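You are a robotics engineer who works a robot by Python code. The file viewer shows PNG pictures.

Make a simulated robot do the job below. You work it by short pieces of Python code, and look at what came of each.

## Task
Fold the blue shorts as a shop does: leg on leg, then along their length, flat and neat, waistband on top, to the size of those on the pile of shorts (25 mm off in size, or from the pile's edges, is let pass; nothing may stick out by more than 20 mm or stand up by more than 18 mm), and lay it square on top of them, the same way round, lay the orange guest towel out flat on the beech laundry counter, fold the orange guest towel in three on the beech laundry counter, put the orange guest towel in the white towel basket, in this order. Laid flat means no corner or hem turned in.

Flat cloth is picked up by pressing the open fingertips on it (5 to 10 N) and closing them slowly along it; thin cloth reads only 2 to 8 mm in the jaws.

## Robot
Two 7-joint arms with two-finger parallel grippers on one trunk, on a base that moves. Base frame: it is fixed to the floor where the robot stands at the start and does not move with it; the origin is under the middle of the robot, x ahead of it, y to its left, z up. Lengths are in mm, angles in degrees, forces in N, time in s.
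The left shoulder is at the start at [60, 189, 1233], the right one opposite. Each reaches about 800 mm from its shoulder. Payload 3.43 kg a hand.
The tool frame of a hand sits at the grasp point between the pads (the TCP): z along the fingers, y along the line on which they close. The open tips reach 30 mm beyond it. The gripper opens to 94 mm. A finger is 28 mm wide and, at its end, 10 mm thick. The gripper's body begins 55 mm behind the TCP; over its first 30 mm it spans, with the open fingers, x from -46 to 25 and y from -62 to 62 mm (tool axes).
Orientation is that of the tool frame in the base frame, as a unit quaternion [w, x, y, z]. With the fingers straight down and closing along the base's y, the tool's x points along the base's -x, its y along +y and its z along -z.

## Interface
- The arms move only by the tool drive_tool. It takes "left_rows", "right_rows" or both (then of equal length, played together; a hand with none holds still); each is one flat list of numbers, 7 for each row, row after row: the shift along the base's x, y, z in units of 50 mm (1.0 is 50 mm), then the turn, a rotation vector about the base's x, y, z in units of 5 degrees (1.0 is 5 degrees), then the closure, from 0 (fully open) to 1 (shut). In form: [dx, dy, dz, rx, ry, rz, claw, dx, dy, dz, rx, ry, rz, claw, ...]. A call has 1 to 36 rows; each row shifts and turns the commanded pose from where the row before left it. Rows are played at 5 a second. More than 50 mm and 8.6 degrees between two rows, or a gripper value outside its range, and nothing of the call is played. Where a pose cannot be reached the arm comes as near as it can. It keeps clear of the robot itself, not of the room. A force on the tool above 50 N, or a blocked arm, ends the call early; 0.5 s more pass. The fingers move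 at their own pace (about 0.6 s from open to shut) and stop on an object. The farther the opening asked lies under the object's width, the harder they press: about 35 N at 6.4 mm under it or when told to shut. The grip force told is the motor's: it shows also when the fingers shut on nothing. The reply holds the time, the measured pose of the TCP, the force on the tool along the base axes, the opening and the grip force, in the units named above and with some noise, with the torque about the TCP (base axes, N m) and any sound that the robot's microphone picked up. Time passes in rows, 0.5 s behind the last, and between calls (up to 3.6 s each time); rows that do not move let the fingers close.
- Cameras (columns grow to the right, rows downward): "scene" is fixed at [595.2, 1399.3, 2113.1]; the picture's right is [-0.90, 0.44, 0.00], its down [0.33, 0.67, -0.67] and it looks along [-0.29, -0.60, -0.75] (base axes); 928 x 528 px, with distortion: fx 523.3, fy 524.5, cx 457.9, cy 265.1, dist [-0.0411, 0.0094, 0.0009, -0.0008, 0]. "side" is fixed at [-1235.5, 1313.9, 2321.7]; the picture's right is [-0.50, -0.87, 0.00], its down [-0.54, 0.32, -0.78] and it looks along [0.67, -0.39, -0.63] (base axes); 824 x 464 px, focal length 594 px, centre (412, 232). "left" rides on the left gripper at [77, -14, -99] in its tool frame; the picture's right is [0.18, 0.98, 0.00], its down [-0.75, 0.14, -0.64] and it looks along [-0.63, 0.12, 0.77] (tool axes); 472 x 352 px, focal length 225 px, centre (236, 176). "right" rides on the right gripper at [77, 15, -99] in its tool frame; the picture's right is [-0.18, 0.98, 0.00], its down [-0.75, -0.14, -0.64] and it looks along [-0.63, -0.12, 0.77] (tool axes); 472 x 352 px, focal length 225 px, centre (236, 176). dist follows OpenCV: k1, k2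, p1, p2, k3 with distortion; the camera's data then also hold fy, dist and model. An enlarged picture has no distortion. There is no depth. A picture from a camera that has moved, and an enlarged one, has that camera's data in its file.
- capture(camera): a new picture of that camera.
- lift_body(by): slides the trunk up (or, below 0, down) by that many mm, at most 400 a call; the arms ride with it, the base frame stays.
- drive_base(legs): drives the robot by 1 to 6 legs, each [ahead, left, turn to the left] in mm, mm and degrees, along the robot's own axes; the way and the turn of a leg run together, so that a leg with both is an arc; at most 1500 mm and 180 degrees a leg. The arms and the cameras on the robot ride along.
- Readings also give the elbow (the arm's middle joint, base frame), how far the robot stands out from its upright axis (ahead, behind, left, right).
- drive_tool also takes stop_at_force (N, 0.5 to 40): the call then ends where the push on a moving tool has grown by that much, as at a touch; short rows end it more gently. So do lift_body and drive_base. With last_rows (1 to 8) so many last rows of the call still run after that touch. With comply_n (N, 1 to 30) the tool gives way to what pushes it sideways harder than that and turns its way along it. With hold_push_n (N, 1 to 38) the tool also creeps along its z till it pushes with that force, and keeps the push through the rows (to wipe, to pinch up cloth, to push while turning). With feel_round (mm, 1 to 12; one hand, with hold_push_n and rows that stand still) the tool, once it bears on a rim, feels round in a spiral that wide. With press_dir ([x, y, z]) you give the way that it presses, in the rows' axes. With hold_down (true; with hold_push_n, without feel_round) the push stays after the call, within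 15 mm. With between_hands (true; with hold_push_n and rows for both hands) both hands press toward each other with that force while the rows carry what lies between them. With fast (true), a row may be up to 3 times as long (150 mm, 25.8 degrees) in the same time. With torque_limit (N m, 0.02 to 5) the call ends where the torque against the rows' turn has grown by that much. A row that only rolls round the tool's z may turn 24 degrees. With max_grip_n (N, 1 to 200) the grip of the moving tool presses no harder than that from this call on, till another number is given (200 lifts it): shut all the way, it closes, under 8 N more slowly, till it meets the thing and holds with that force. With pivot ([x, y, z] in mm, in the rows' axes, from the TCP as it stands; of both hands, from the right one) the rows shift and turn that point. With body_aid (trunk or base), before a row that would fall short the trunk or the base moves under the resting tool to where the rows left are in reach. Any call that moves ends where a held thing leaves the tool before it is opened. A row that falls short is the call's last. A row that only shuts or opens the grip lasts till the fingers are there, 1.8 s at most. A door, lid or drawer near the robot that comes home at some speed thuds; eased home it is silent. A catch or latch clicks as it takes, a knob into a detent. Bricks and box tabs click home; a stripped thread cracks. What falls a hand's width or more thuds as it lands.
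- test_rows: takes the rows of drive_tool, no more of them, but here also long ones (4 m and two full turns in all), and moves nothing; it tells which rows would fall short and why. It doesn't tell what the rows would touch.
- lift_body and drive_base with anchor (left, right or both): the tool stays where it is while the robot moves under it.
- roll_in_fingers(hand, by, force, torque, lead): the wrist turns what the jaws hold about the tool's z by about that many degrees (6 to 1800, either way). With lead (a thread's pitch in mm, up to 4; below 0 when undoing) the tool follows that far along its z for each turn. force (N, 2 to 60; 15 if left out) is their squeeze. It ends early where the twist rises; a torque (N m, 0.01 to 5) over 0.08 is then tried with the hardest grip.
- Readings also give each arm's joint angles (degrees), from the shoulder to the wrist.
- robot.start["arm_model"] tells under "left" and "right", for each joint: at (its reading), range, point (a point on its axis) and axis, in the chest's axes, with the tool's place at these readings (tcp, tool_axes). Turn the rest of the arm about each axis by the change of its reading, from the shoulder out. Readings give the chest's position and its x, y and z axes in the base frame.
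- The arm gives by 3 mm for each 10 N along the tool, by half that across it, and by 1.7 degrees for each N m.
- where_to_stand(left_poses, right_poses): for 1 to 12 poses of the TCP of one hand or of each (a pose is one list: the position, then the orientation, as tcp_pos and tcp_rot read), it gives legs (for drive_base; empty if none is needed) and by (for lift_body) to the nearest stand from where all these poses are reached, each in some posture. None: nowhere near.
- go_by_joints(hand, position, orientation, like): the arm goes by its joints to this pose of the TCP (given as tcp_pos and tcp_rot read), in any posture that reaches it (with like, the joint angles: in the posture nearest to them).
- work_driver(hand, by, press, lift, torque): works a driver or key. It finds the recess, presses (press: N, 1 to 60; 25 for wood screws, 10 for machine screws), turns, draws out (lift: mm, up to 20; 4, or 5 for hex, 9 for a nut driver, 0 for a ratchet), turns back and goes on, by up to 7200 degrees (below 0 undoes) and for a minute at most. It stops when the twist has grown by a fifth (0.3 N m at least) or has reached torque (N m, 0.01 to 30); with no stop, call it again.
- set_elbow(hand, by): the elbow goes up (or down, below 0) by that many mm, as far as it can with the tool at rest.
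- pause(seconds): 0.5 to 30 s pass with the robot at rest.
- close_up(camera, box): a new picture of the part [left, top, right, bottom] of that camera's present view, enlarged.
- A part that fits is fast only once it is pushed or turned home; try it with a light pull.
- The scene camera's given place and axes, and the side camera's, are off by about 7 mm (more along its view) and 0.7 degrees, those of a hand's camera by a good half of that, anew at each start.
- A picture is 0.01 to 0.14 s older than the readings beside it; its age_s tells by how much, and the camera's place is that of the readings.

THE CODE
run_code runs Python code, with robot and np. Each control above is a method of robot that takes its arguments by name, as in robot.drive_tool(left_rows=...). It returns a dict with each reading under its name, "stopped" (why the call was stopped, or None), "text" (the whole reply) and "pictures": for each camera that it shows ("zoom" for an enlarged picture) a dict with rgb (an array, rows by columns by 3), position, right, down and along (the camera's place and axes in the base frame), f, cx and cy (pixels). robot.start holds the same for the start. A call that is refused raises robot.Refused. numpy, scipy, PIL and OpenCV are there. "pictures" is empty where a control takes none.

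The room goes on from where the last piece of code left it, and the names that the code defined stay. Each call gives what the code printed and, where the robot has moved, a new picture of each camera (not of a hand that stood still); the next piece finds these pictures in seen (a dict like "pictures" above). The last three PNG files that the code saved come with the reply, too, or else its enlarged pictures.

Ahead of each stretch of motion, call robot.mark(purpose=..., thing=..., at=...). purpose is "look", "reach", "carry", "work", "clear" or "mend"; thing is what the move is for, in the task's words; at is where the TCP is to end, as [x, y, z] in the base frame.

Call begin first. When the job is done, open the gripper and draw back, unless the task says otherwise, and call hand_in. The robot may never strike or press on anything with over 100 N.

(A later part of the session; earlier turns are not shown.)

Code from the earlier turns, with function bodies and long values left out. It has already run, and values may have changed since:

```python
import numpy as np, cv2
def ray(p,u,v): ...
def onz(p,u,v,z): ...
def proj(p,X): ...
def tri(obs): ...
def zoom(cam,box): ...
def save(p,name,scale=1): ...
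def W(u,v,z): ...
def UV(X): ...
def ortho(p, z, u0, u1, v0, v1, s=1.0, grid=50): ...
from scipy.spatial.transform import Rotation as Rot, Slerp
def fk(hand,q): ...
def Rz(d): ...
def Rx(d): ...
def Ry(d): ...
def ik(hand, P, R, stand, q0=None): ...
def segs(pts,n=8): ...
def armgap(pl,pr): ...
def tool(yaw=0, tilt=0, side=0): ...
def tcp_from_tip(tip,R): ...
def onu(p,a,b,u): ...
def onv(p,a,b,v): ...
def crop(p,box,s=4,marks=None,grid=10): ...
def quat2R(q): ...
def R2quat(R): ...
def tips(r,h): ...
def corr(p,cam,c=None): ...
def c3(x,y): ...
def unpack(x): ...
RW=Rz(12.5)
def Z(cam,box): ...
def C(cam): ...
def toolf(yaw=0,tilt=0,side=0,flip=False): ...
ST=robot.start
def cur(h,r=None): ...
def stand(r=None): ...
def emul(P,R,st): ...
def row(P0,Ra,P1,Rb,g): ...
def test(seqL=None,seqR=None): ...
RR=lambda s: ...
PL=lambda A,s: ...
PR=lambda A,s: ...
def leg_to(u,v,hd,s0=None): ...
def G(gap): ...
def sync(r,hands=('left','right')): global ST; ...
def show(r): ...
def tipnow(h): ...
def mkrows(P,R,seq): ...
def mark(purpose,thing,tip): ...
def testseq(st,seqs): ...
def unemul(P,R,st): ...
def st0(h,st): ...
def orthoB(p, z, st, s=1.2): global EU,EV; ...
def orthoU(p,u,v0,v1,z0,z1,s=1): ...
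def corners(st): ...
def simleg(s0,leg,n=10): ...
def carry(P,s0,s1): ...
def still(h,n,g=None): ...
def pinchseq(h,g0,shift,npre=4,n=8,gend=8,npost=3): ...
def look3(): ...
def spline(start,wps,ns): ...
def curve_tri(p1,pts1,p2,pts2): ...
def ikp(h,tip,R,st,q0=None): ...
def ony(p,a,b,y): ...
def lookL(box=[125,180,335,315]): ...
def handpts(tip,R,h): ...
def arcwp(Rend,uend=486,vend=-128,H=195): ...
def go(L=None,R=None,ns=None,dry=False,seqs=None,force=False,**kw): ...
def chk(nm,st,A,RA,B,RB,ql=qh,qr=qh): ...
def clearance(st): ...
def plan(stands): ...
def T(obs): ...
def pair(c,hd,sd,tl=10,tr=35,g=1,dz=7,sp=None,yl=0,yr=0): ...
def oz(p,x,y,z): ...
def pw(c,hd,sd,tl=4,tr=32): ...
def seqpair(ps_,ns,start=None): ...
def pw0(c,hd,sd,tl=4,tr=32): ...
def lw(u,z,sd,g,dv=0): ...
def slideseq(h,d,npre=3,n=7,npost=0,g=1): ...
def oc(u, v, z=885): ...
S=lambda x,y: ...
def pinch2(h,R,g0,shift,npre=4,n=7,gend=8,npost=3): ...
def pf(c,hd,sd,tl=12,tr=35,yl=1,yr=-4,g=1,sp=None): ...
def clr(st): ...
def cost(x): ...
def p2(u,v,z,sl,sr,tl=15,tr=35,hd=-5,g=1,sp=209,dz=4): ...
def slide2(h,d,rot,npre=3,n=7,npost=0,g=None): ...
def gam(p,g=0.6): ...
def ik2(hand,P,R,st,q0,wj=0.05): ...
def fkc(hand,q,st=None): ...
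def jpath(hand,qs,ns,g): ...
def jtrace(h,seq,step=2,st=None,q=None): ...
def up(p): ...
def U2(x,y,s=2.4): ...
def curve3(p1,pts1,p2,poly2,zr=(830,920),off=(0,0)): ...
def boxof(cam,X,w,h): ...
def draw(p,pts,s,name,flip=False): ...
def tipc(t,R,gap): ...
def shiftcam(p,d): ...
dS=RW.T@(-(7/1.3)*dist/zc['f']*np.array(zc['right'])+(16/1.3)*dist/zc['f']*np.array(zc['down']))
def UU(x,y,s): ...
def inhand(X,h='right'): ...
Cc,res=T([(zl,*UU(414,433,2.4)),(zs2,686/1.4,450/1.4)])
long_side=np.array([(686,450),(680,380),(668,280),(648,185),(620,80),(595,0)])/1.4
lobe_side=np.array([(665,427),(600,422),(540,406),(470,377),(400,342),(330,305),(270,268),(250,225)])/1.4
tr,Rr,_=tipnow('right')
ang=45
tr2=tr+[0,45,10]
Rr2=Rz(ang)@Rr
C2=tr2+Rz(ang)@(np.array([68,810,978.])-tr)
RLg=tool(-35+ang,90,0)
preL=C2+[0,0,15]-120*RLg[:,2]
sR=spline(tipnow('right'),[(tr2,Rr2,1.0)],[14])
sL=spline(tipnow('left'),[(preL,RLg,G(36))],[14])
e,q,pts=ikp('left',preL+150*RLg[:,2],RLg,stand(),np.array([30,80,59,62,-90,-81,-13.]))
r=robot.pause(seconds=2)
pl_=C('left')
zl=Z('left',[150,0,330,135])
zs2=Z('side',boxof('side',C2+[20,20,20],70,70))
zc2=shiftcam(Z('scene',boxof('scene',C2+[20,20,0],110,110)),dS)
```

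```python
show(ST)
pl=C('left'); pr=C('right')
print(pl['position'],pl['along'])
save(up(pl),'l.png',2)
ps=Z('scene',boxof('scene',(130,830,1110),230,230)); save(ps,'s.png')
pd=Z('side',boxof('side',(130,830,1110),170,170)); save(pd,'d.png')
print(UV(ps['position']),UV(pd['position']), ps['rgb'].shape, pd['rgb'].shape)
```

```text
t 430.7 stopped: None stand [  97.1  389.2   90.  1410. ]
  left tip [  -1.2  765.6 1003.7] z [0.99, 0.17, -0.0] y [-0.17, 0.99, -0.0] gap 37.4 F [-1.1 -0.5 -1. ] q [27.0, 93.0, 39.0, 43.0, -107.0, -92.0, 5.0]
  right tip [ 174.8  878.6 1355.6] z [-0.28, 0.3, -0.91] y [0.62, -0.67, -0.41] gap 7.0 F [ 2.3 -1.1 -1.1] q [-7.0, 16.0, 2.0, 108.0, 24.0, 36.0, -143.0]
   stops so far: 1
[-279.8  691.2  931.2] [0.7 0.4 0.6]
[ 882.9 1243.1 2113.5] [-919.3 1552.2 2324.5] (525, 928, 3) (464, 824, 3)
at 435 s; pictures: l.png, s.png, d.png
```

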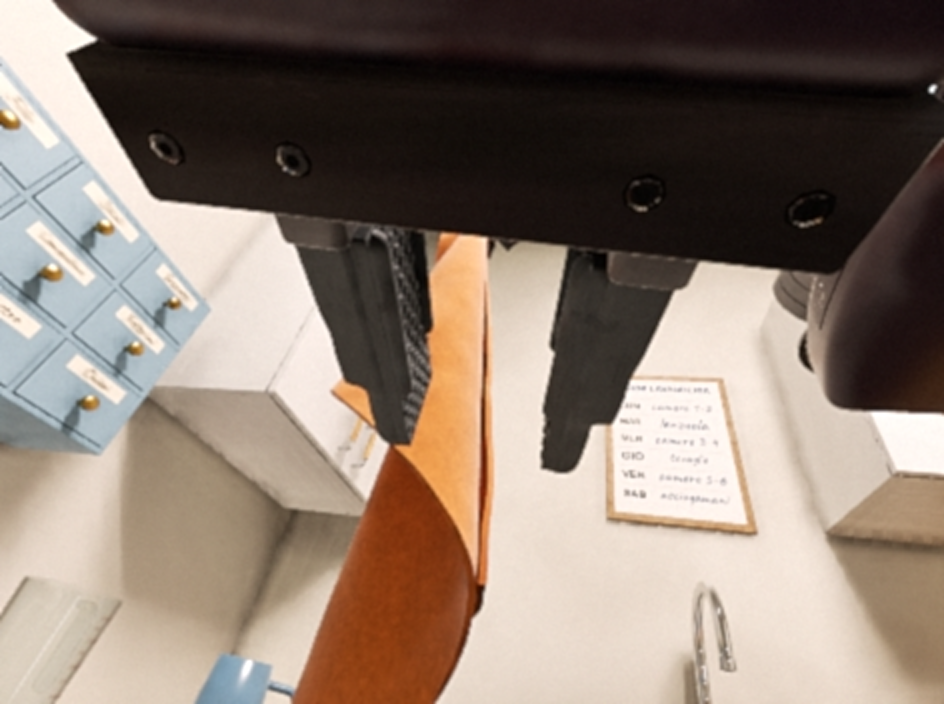

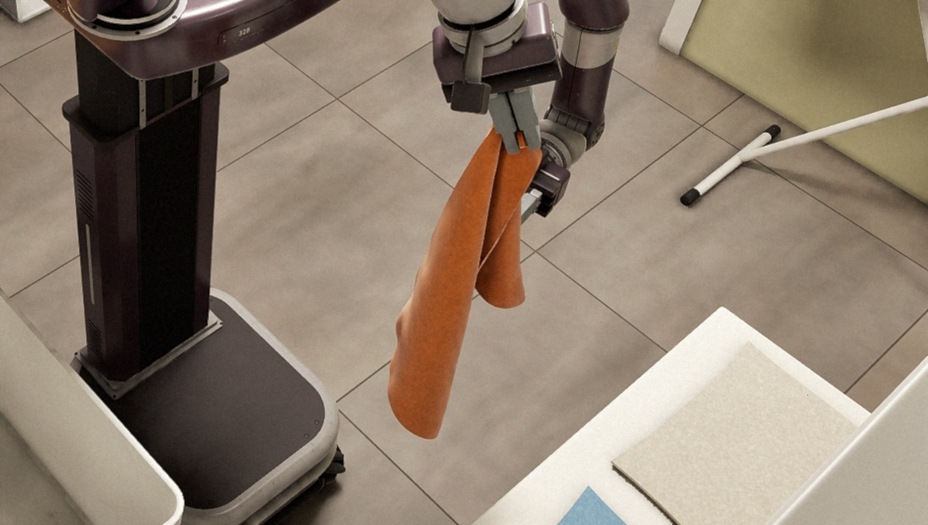

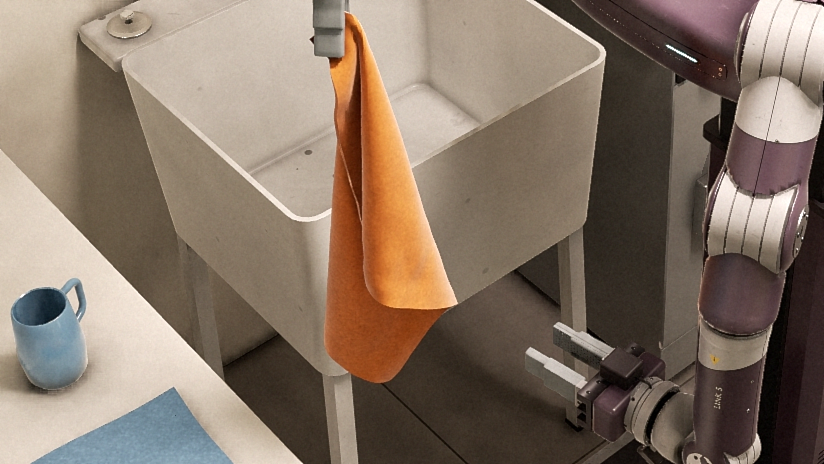

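```python
z1=Z('left',[180,0,330,150]); save(up(z1),'z1.png',2)
save(pr,'r.png',2)
pd2=Z('side',boxof('side',(130,810,1030),100,100)); save(pd2,'d.png',1.5)
print(z1['rgb'].shape)
```

```text
(352, 472, 3)
at 435 s; pictures: z1.png, r.png, d.png
```

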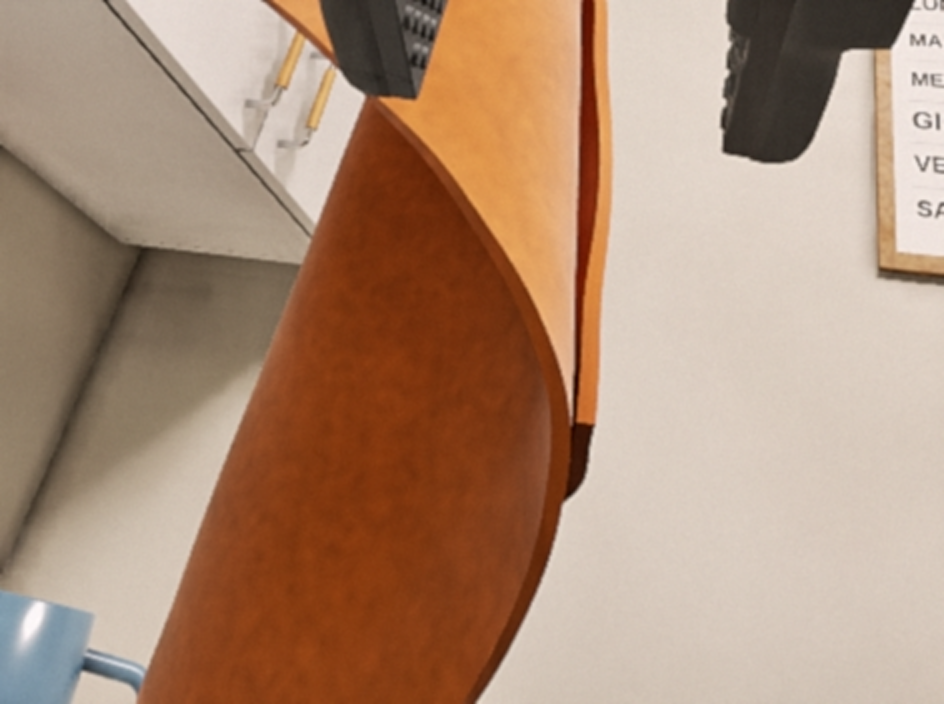

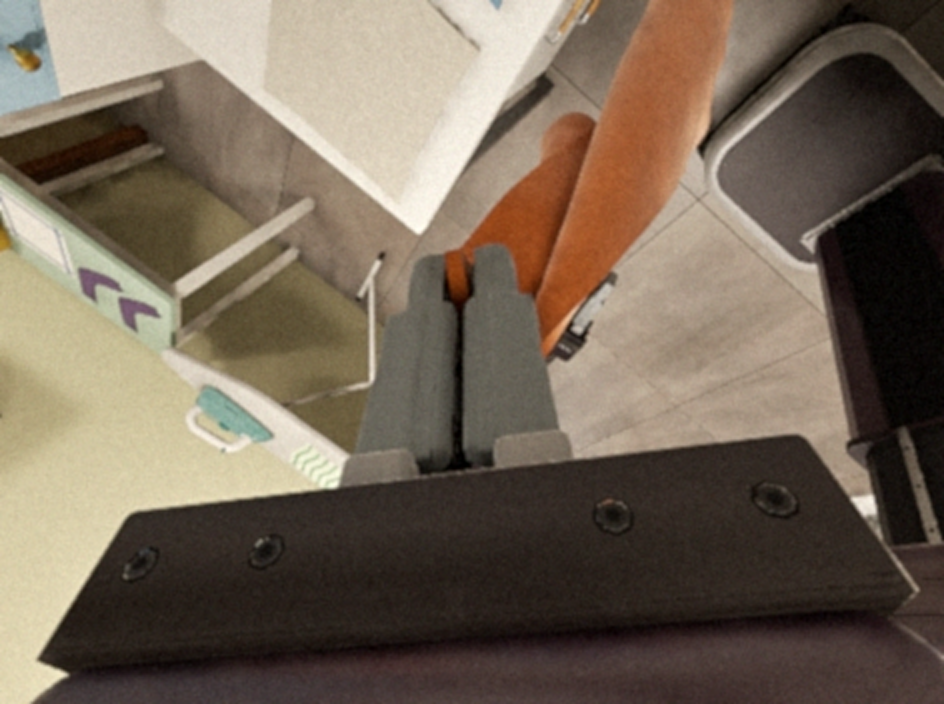

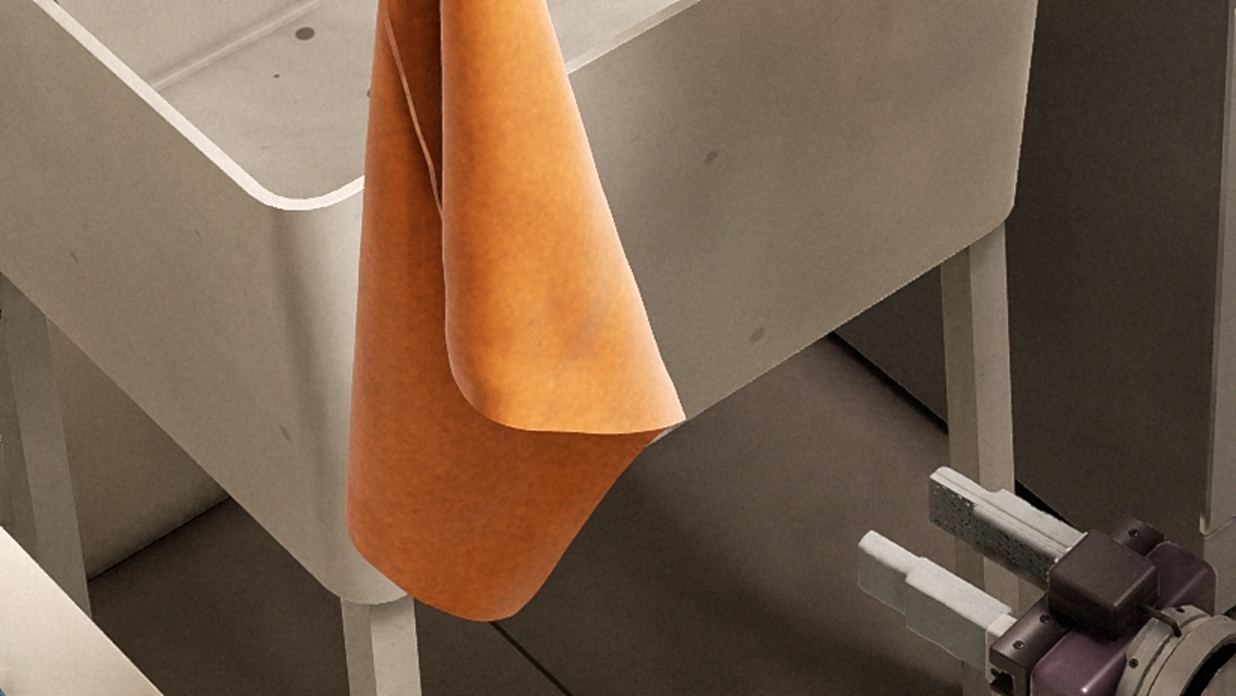

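```python
for k,v in list(globals().items()):
    if isinstance(v,dict) and 'rgb' in v and 'position' in v:
        pos=UV(v['position'])
        if pos[1]>500 and pos[2]<1600: print(k,pos.round(),round(v['f']), np.round(RW.T@np.array(v['along']),2))
# lobe hem from left zoom (flipped, 2x) and side zoom (1.5x)
hem=[(270,5),(330,60),(378,105),(430,158),(480,230),(520,295),(548,360),(561,420),(560,480),(545,550),(515,630),(478,698)]
hemL=[UU(x,y,2) for x,y in hem]
polyS=np.array([(447,340),(455,378),(475,408),(510,427),(560,432),(620,433),(660,429),(685,419),(668,428),(645,447),(610,490),(570,545),(535,595),(515,616),(490,622),(440,607),(390,578),(355,545)])/1.5
for px,o in zip(hem,curve3(z1,hemL,pd2,polyS,zr=(880,1150))): print(px,np.round(o[0],1),o[1])
print(proj(pd2,(RW@np.array([116,786,988.]))[None])*1.5, proj(ps,(RW@np.array([116,786,988.]))[None]))
```

```text
a [ -40. 1051. 1127.] 225 [-0.1  0.8 -0.6]
b [ 310. 1045. 1131.] 225 [ 0.1  0.8 -0.6]
z1 [-124.  735.  931.] 527 [0.7 0.2 0.6]
zl [-124.  735.  931.] 586 [0.7 0.2 0.6]
p [  25. 1073.  971.] 225 [ 0.4  0.6 -0.7]
zz [ -40. 1051. 1127.] 707 [-0.1  0.8 -0.6]
zr [ 248.  762. 1454.] 225 [-0.6  0.4 -0.7]
pl [-124.  735.  931.] 225 [0.7 0.2 0.6]
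pr [ 277.  879. 1464.] 225 [-0.8 -0.1 -0.7]
pl_ [-124.  735.  931.] 225 [0.7 0.2 0.6]
HL [ -49.  776. 1127.] 633 [-0.1  0.8 -0.6]
HR [ 301.  779. 1131.] 558 [ 0.1  0.8 -0.6]
HL2 [ -40. 1051. 1127.] 659 [-0.1  0.8 -0.6]
(270, 5) 0.0 [  81.  870. 1062.]
(330, 60) 0.0 [  70.  843. 1042.]
(378, 105) 0.5 [  80.  833. 1036.]
(430, 158) 0.2 [  84.  819. 1027.]
(480, 230) 0.5 [  92.  806. 1016.]
(520, 295) 4.9 [ 101.  797. 1006.]
(548, 360) 6.3 [109. 790. 996.]
(561, 420) 4.0 [114. 786. 986.]
(560, 480) 0.4 [123. 786. 976.]
(545, 550) 0.4 [133. 788. 965.]
(515, 630) 0.8 [154. 796. 952.]
(478, 698) 2.8 [243. 823. 942.]
[[687.7 411. ]] [[421.5 297.7]]
at 435 s; pictures: none, as the robot has not moved
```

```python
import time
ps2=Z('scene',boxof('scene',(150,830,1020),130,130)); save(gam(ps2['rgb'],0.75) if True else ps2,'s.png',1.4)
pd3=Z('side',boxof('side',(150,840,1220),90,90)); save(pd3,'d.png',1.5)
z2=Z('left',[170,90,330,250]); save(up(z2),'z1.png',2)
```

```text
at 435 s; pictures: s.png, d.png, z1.png
```

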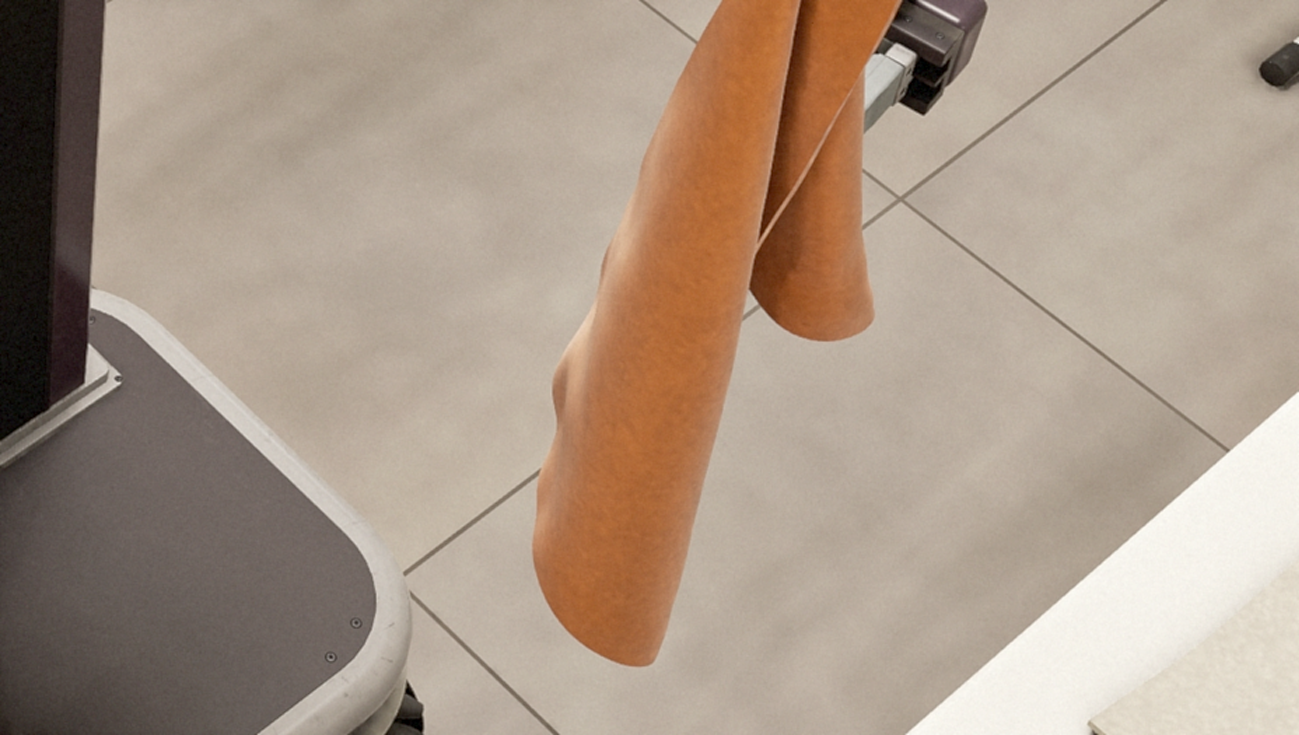

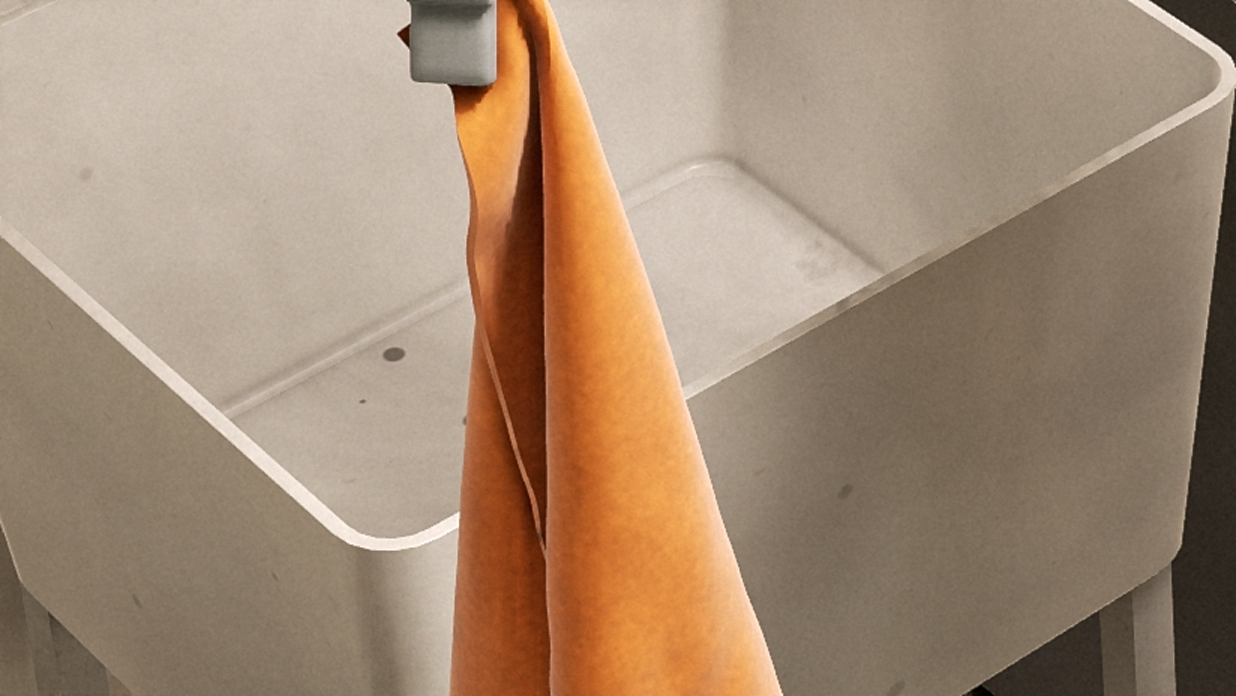

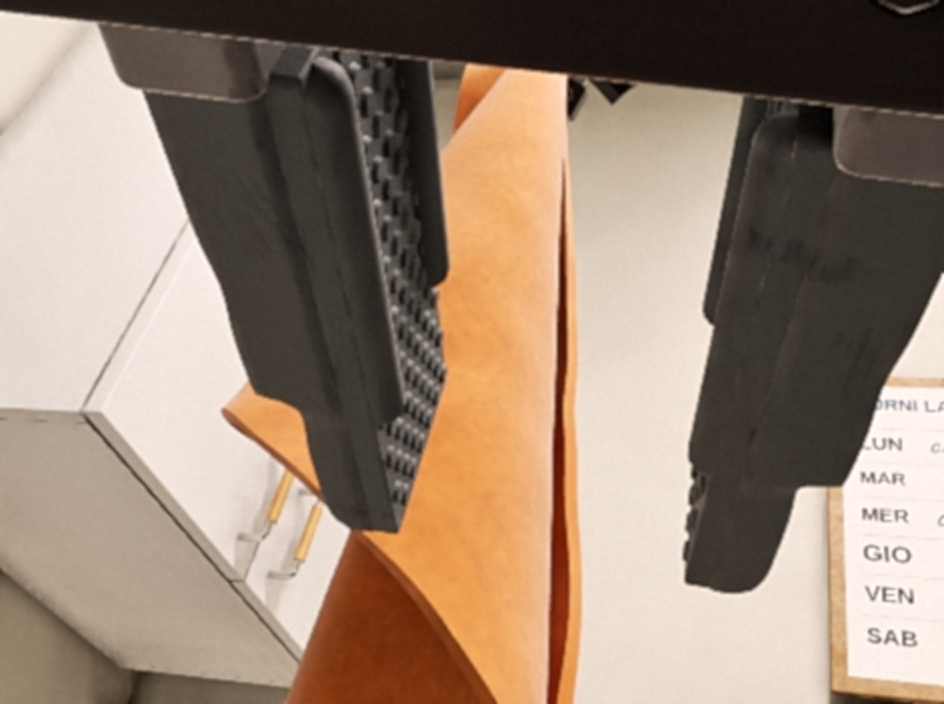

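```python
def omask(p):
    hsv=cv2.cvtColor(p['rgb'],cv2.COLOR_RGB2HSV); return ((hsv[...,0]<22)&(hsv[...,1]>110)&(hsv[...,2]>35)).astype(np.uint8)
tiles=[]
for z in (1300,1200,1100,1050,1000,930):
    us=np.arange(300,20,-1.); vs=np.arange(960,720,-1.)
    U,V=np.meshgrid(us,vs,indexing='ij'); X=(np.c_[U.ravel(),V.ravel(),np.full(U.size,z)])@RW.T
    im=np.zeros(U.shape+(3,),np.uint8)
    for i,p in enumerate((ps,pd,pl)):
        q=proj(p,X).astype(np.float32).reshape(U.shape+(2,))
        im[...,i]=cv2.remap(omask(p)*200,q[...,0],q[...,1],cv2.INTER_LINEAR)
    im=cv2.resize(im,None,fx=1.6,fy=1.6)
    for u in range(50,300,50):
        cv2.line(im,(0,int((300-u)*1.6)),(im.shape[1],int((300-u)*1.6)),(90,90,90),1); cv2.putText(im,str(u),(2,int((300-u)*1.6)),0,0.4,(255,255,0),1)
    for v in range(750,960,50):
        cv2.line(im,(int((960-v)*1.6),0),(int((960-v)*1.6),im.shape[0]),(90,90,90),1); cv2.putText(im,str(v),(int((960-v)*1.6),12),0,0.4,(255,255,0),1)
    cv2.putText(im,'z%d'%z,(150,440),0,0.6,(255,255,255),2); tiles.append(im)
save(np.vstack([np.hstack(tiles[:3]),np.hstack(tiles[3:])]),'h.png')
try:
    import numba; print('numba')
except Exception as e: print(e)
import os; print(os.cpu_count())
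```

```text
No module named 'numba'
2
at 435 s; pictures: h.png
```

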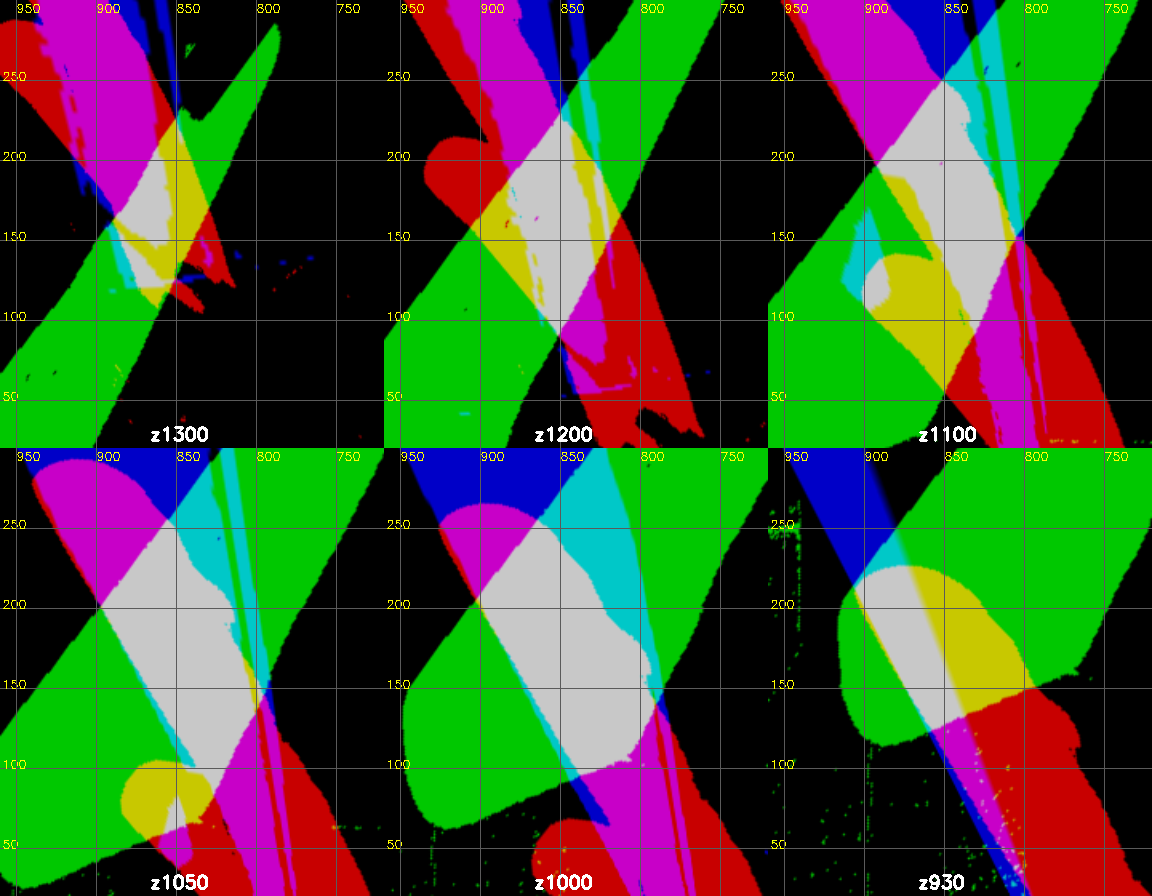

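```python
import scipy.sparse as sps
from scipy.linalg import solveh_banded
from scipy.spatial import cKDTree
from scipy.interpolate import CubicSpline
class Cloth:
    def __init__(s,Lb=0.035,a=0.43,b=0.29,nx=22,ny=15,ks=0.15,rho=0.45,mu=0.7,mus=0.4,th=0.008):
        s.nx,s.ny=nx,ny; s.N=N=nx*ny; hx=a/(nx-1); hy=b/(ny-1); I=np.arange(N).reshape(nx,ny); s.I=I
        s.X=np.stack(np.meshgrid(np.arange(nx)*hx,np.arange(ny)*hy,indexing='ij'),-1).reshape(-1,2)
        w=np.outer(np.r_[.5,np.ones(nx-2),.5],np.r_[.5,np.ones(ny-2),.5]).ravel(); s.m=w*rho*hx*hy
        E=[(I[:-1],I[1:],1),(I[:,:-1],I[:,1:],1),(I[:-1,:-1],I[1:,1:],ks),(I[:-1,1:],I[1:,:-1],ks)]
        s.i=np.concatenate([e[0].ravel() for e in E]); s.j=np.concatenate([e[1].ravel() for e in E]); s.k=np.concatenate([np.full(e[0].size,400.*e[2]) for e in E])
        s.l=np.linalg.norm(s.X[s.i]-s.X[s.j],axis=1)
        d1=lambda n:sps.diags([-1.,1.],[0,1],shape=(n-1,n)); d2=lambda n:sps.diags([1.,-2.,1.],[0,1,2],shape=(n-2,n))
        B=rho*9.81*Lb**3; A1=sps.kron(d2(nx),sps.eye(ny))/hx**2; A2=sps.kron(sps.eye(nx),d2(ny))/hy**2; A3=sps.kron(d1(nx),d1(ny))/hx/hy
        s.K=(B*hx*hy*(A1.T@A1+A2.T@A2+2*A3.T@A3)).tocsr()
        s.bw=6*ny+2; K3=sps.kron(s.K,sps.eye(3)).tocoo(); s.ab0=np.zeros((s.bw+1,3*N)); mk=(K3.row>=K3.col)&(K3.data!=0); np.add.at(s.ab0,(K3.row[mk]-K3.col[mk],K3.col[mk]),K3.data[mk])
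        r3,c3=np.meshgrid(range(3),range(3),indexing='ij')
        def idx(p,q):
            r=3*p[:,None,None]+r3; c=3*q[:,None,None]+c3; return np.where(r>=c,(r-c)*3*N+c,(s.bw+1)*3*N).ravel()
        s.ix=np.concatenate([idx(s.i,s.i),idx(s.j,s.j),idx(np.maximum(s.i,s.j),np.minimum(s.i,s.j)),idx(np.arange(N),np.arange(N))])
        def ups(n,f=3):
            t=np.arange((n-1)*f+1)/f; i0=np.minimum(t.astype(int),n-2); return sps.coo_matrix((np.r_[1-(t-i0),t-i0],(np.r_[np.arange(len(t)),np.arange(len(t))],np.r_[i0,i0+1])))
        s.S=sps.kron(ups(nx),ups(ny)).tocsr(); s.ST=s.S.T.tocsr(); s.SX=s.S@s.X
        s.v=np.zeros((N,3)); s.mu=mu; s.mus=mus; s.th=th; s.table=None; s.damp=1.5; s.pins=[]
    def step(s,dt=0.01):
        x=s.x; N=s.N; d=x[s.i]-x[s.j]; L=np.linalg.norm(d,axis=1); n=d/L[:,None]; t=s.k*(L-s.l)
        f=-(s.K@x); ff=t[:,None]*n
        for c in range(3): f[:,c]+=np.bincount(s.j,ff[:,c],N)-np.bincount(s.i,ff[:,c],N)
        f[:,2]-=9.81*s.m; nn=n[:,:,None]*n[:,None,:]; g=np.maximum(t/L,0)
        H=(s.k-g)[:,None,None]*nn+g[:,None,None]*np.eye(3)
        D=(s.m/dt**2*(1+s.damp*dt))[:,None,None]*np.eye(3); f+=s.m[:,None]*s.v/dt
        P=s.S@x; pr=cKDTree(P).query_pairs(s.th,output_type='ndarray'); pr=pr[np.linalg.norm(s.SX[pr[:,0]]-s.SX[pr[:,1]],axis=1)>0.02]
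        if len(pr):
            e=P[pr[:,0]]-P[pr[:,1]]; l=np.linalg.norm(e,axis=1); e/=l[:,None]; kc=4.; fn=kc*(s.th-l); V=s.S@s.v; dv=V[pr[:,0]]-V[pr[:,1]]; dv-=e*(dv*e).sum(1)[:,None]
            fc=fn[:,None]*(e-s.mus*dv/np.maximum(np.linalg.norm(dv,axis=1),0.03)[:,None]); M=len(P)
            f+=s.ST@np.stack([np.bincount(pr[:,0],fc[:,c],M)-np.bincount(pr[:,1],fc[:,c],M) for c in range(3)],1)
            ee=(e[:,:,None]*e[:,None,:]).reshape(-1,9)*kc*0.6; Dc=(s.ST@np.stack([np.bincount(pr[:,0],ee[:,c],M)+np.bincount(pr[:,1],ee[:,c],M) for c in range(9)],1)).reshape(N,3,3)
            D=D+Dc; f+=np.einsum('nij,nj->ni',Dc,s.v*dt)*0.8
        if s.table is not None:
            pen=s.table+0.003-x[:,2]; on=pen>0; kt=10.; Nn=kt*pen*on; f[:,2]+=Nn; D[:,2,2]+=kt*on
            c=s.mu*Nn/np.maximum(np.linalg.norm(s.v[:,:2],axis=1),0.002)/dt; D[:,0,0]+=c; D[:,1,1]+=c
        for ids,tg in s.pins: f[ids]+=2000*(tg-x[ids]); D[ids]+=2000*np.eye(3)
        ab=s.ab0+np.bincount(s.ix,np.concatenate([H.ravel(),H.ravel(),-H.ravel(),D.ravel()]),(s.bw+1)*3*N+1)[:-1].reshape(s.ab0.shape)
        dx=solveh_banded(ab,f.ravel(),lower=True,check_finite=False).reshape(N,3); s.x=x+dx; s.v=dx/dt
    def grab(s,ids,tip,R): return (ids,(s.x[ids]-np.array(tip)/1e3)@R)
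    def run(s,grabs,paths,T,dt=0.01):
        n=int(T/dt)
        for k in range(1,n+1):
            s.pins=[]
            for (ids,loc),pf in zip(grabs,paths):
                tip,R=pf(k/n); s.pins.append((ids,np.array(tip)/1e3+loc@R.T))
            s.step(dt)
def pth(a,b=None):
    b=a if b is None else b; sl=Slerp([0,1],Rot.from_matrix([a[1],b[1]]))
    def f(t):
        t=t*t*(3-2*t); return np.array(a[0])*(1-t)+np.array(b[0])*t,sl(t).as_matrix()
    return f
def render(c,p,size=None,scale=1):
    X=(c.x*1e3)@RW.T; q=proj(p,X)*scale; dep=(X-p['position'])@np.array(p['along']); im=cv2.resize(p['rgb'],None,fx=scale,fy=scale)//3+100
    I=c.I; Q=np.stack([I[:-1,:-1],I[1:,:-1],I[1:,1:],I[:-1,1:]],-1).reshape(-1,4)
    for k in np.argsort(-dep[Q].mean(1)):
        qq=Q[k]; nrm=np.cross(X[qq[2]]-X[qq[0]],X[qq[3]]-X[qq[1]]); vd=X[qq[0]]-p['position']; cs=nrm@vd/np.linalg.norm(nrm)/np.linalg.norm(vd)
        if dep[qq].min()<10: continue
        col=np.array((255,140,40) if cs>0 else (90,160,255))*(0.4+0.6*abs(cs)); cv2.fillConvexPoly(im,q[qq].round().astype(np.int32),tuple(map(float,col)))
        for a_,b_ in zip(qq,np.roll(qq,1)):
            ia,ja=divmod(a_,c.ny); ib,jb=divmod(b_,c.ny)
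            if (ia==ib and ia in(0,c.nx-1)) or (ja==jb and ja in(0,c.ny-1)): cv2.line(im,tuple(q[a_].round().astype(int)),tuple(q[b_].round().astype(int)),(0,0,0),2)
    return im
def topview(c,cen,S=300,sc=1.0,txt=''):
    im=np.full((S,S,3),255,np.uint8); x=c.x*1e3; f=lambda P:np.c_[S/2-(P[:,1]-cen[1])*sc,S/2-(P[:,0]-cen[0])*sc].round().astype(np.int32); I=c.I
    for ids,col in ((I[:,0],(255,0,0)),(I[-1],(0,170,0)),(I[:,-1],(0,0,255)),(I[0],(200,160,0))): cv2.polylines(im,[f(x[ids])],False,col,2)
    for nme,i in (('D',I[0,0]),('C',I[-1,0]),('B',I[-1,-1]),('A',I[0,-1])): cv2.putText(im,'%s%d'%(nme,x[i,2]),tuple(f(x[[i]])[0]),0,0.4,(0,0,0),1)
    cv2.putText(im,txt,(3,12),0,0.4,(0,0,0),1); return im
def init8(c,ang=80):
    pts=np.array([(165,795),(200,805),(232,838),(232,880),(200,898),(172,868),(158,825),(135,795),(100,798),(70,832),(70,876),(103,900),(140,882),(145,848)],float)
    ap=np.array([165,860,1385.]); n=np.c_[pts-ap[:2],np.full(len(pts),-330.)]; n/=np.linalg.norm(n,axis=1)[:,None]
    t=np.r_[0,np.cumsum(np.linalg.norm(np.diff(n,axis=0),axis=1))]; cs=CubicSpline(t/t[-1],n)
    r=np.linalg.norm(c.X,axis=1); th=np.arctan2(c.X[:,1],c.X[:,0])/(np.pi/2); c.x=ap/1e3+r[:,None]*cs(th); c.v[:]=0
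    tip,R,_=tipnow('right'); ids=np.array([c.I[0,0],c.I[1,0],c.I[0,1],c.I[1,1]])
    a=np.radians(ang); bis=np.array([-np.sin(a),0,np.cos(a)]); per=np.array([-np.cos(a),0,-np.sin(a)])
    e1=(bis+per)/2**.5; e2=(bis-per)/2**.5; loc=(np.array([0.017,0,-0.025])+c.X[ids,:1]*e1+c.X[ids,1:]*e2)
    x0=c.x[ids].copy(); tg=tip/1e3+loc@R.T; c.damp=15
    for k in range(150):
        t_=min(1,k/60); c.pins=[(ids,x0*(1-t_)+tg*t_)]; c.step()
    c.damp=4; g=(ids,loc); c.run([g],[pth((tip,R))],2.0); return g
t0=time.time(); ims=[]; CL={}
for Lb in (0.028,0.04):
    c=Cloth(Lb); g=init8(c); CL[Lb]=(c,g)
    ims.append(np.hstack([render(c,ps)[30:494,300:650],render(c,pd)[:,230:560],cv2.resize(up(render(c,pl))[100:,130:330],(368,464)),topview(c,(160,850),464,1.5)]))
    print(time.time()-t0,np.abs(c.v).max())
save(np.vstack(ims),'h.png')
```

```text
4.292300224304199 0.0030479521055933835
5.932601690292358 0.009678518261590089
at 435 s; pictures: h.png
```

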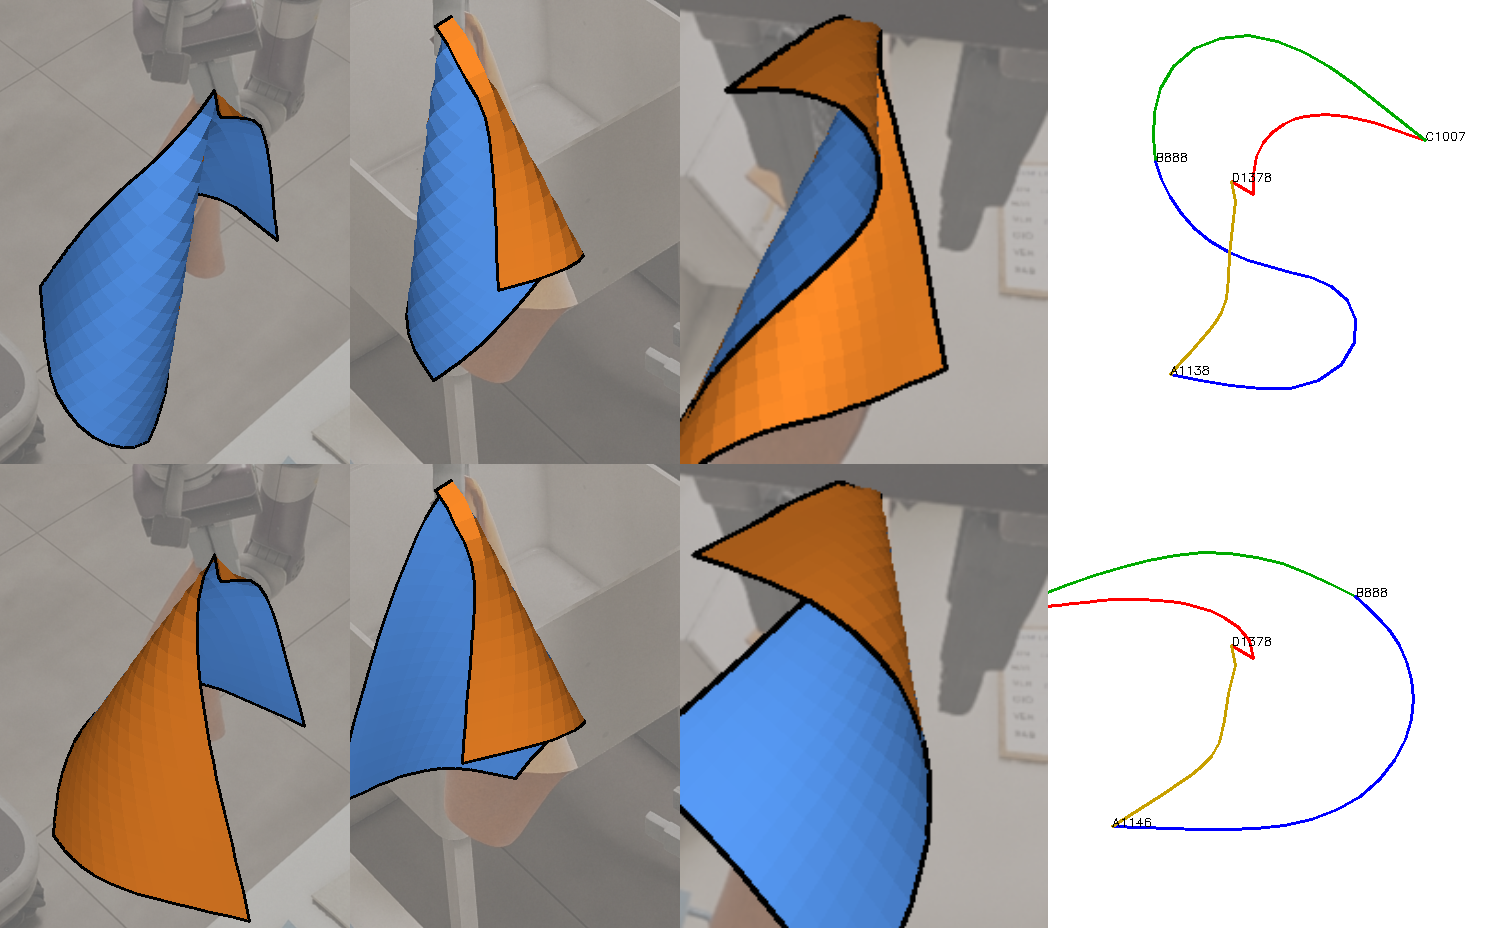

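```python
t0=time.time(); ims=[]
def views(c): return np.hstack([render(c,ps)[30:494,300:650],render(c,pd)[:,230:560],cv2.resize(up(render(c,pl))[100:,130:330],(368,464)),topview(c,(160,850),464,1.5)])
for Lb,ks in ((0.013,0.15),(0.017,0.05),(0.02,0.15)):
    c=Cloth(Lb,a=0.45,b=0.30,nx=28,ny=19,ks=ks); g=init8(c,90); CL[Lb]=(c,g); ims.append(views(c))
    print(time.time()-t0,np.abs(c.v).max())
save(np.vstack(ims),'h.png')
```

```text
5.1826171875 0.0047647243261702546
9.59972333908081 0.0030449454712613935
13.209927320480347 0.00129355778315766
at 435 s; pictures: h.png
```

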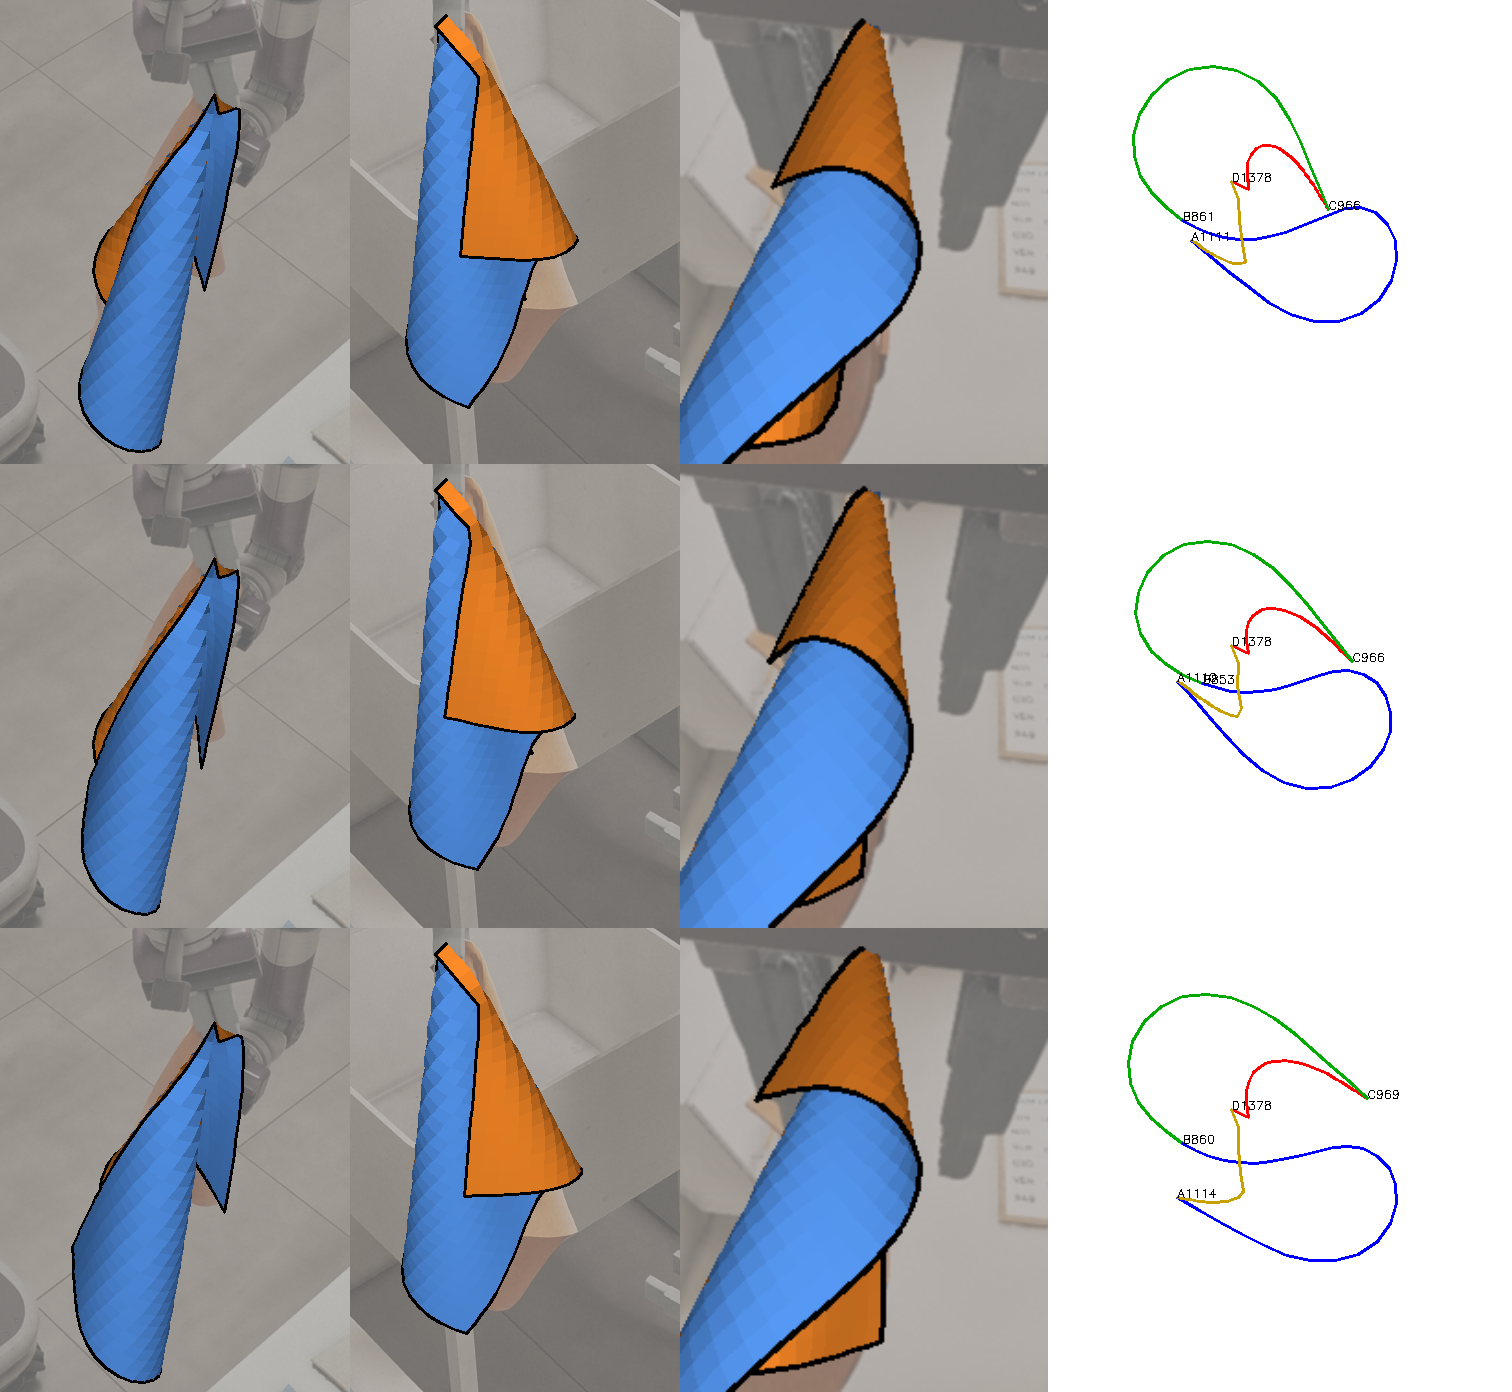

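```python
t0=time.time(); ims=[]
for nm,(Lb,ks,a,b) in enumerate(((0.012,0.05,0.40,0.33),(0.015,0.05,0.40,0.33),(0.015,0.01,0.39,0.32))):
    c=Cloth(Lb,a=a,b=b,nx=24,ny=20,ks=ks); g=init8(c,90); CL[nm]=(c,g); ims.append(views(c))
    print(time.time()-t0,np.abs(c.v).max())
save(np.vstack(ims),'h.png')
```

```text
3.9978737831115723 0.005075644832412354
7.324034214019775 0.06898466409991648
11.46279501914978 0.04288857817479314
at 435 s; pictures: h.png
```

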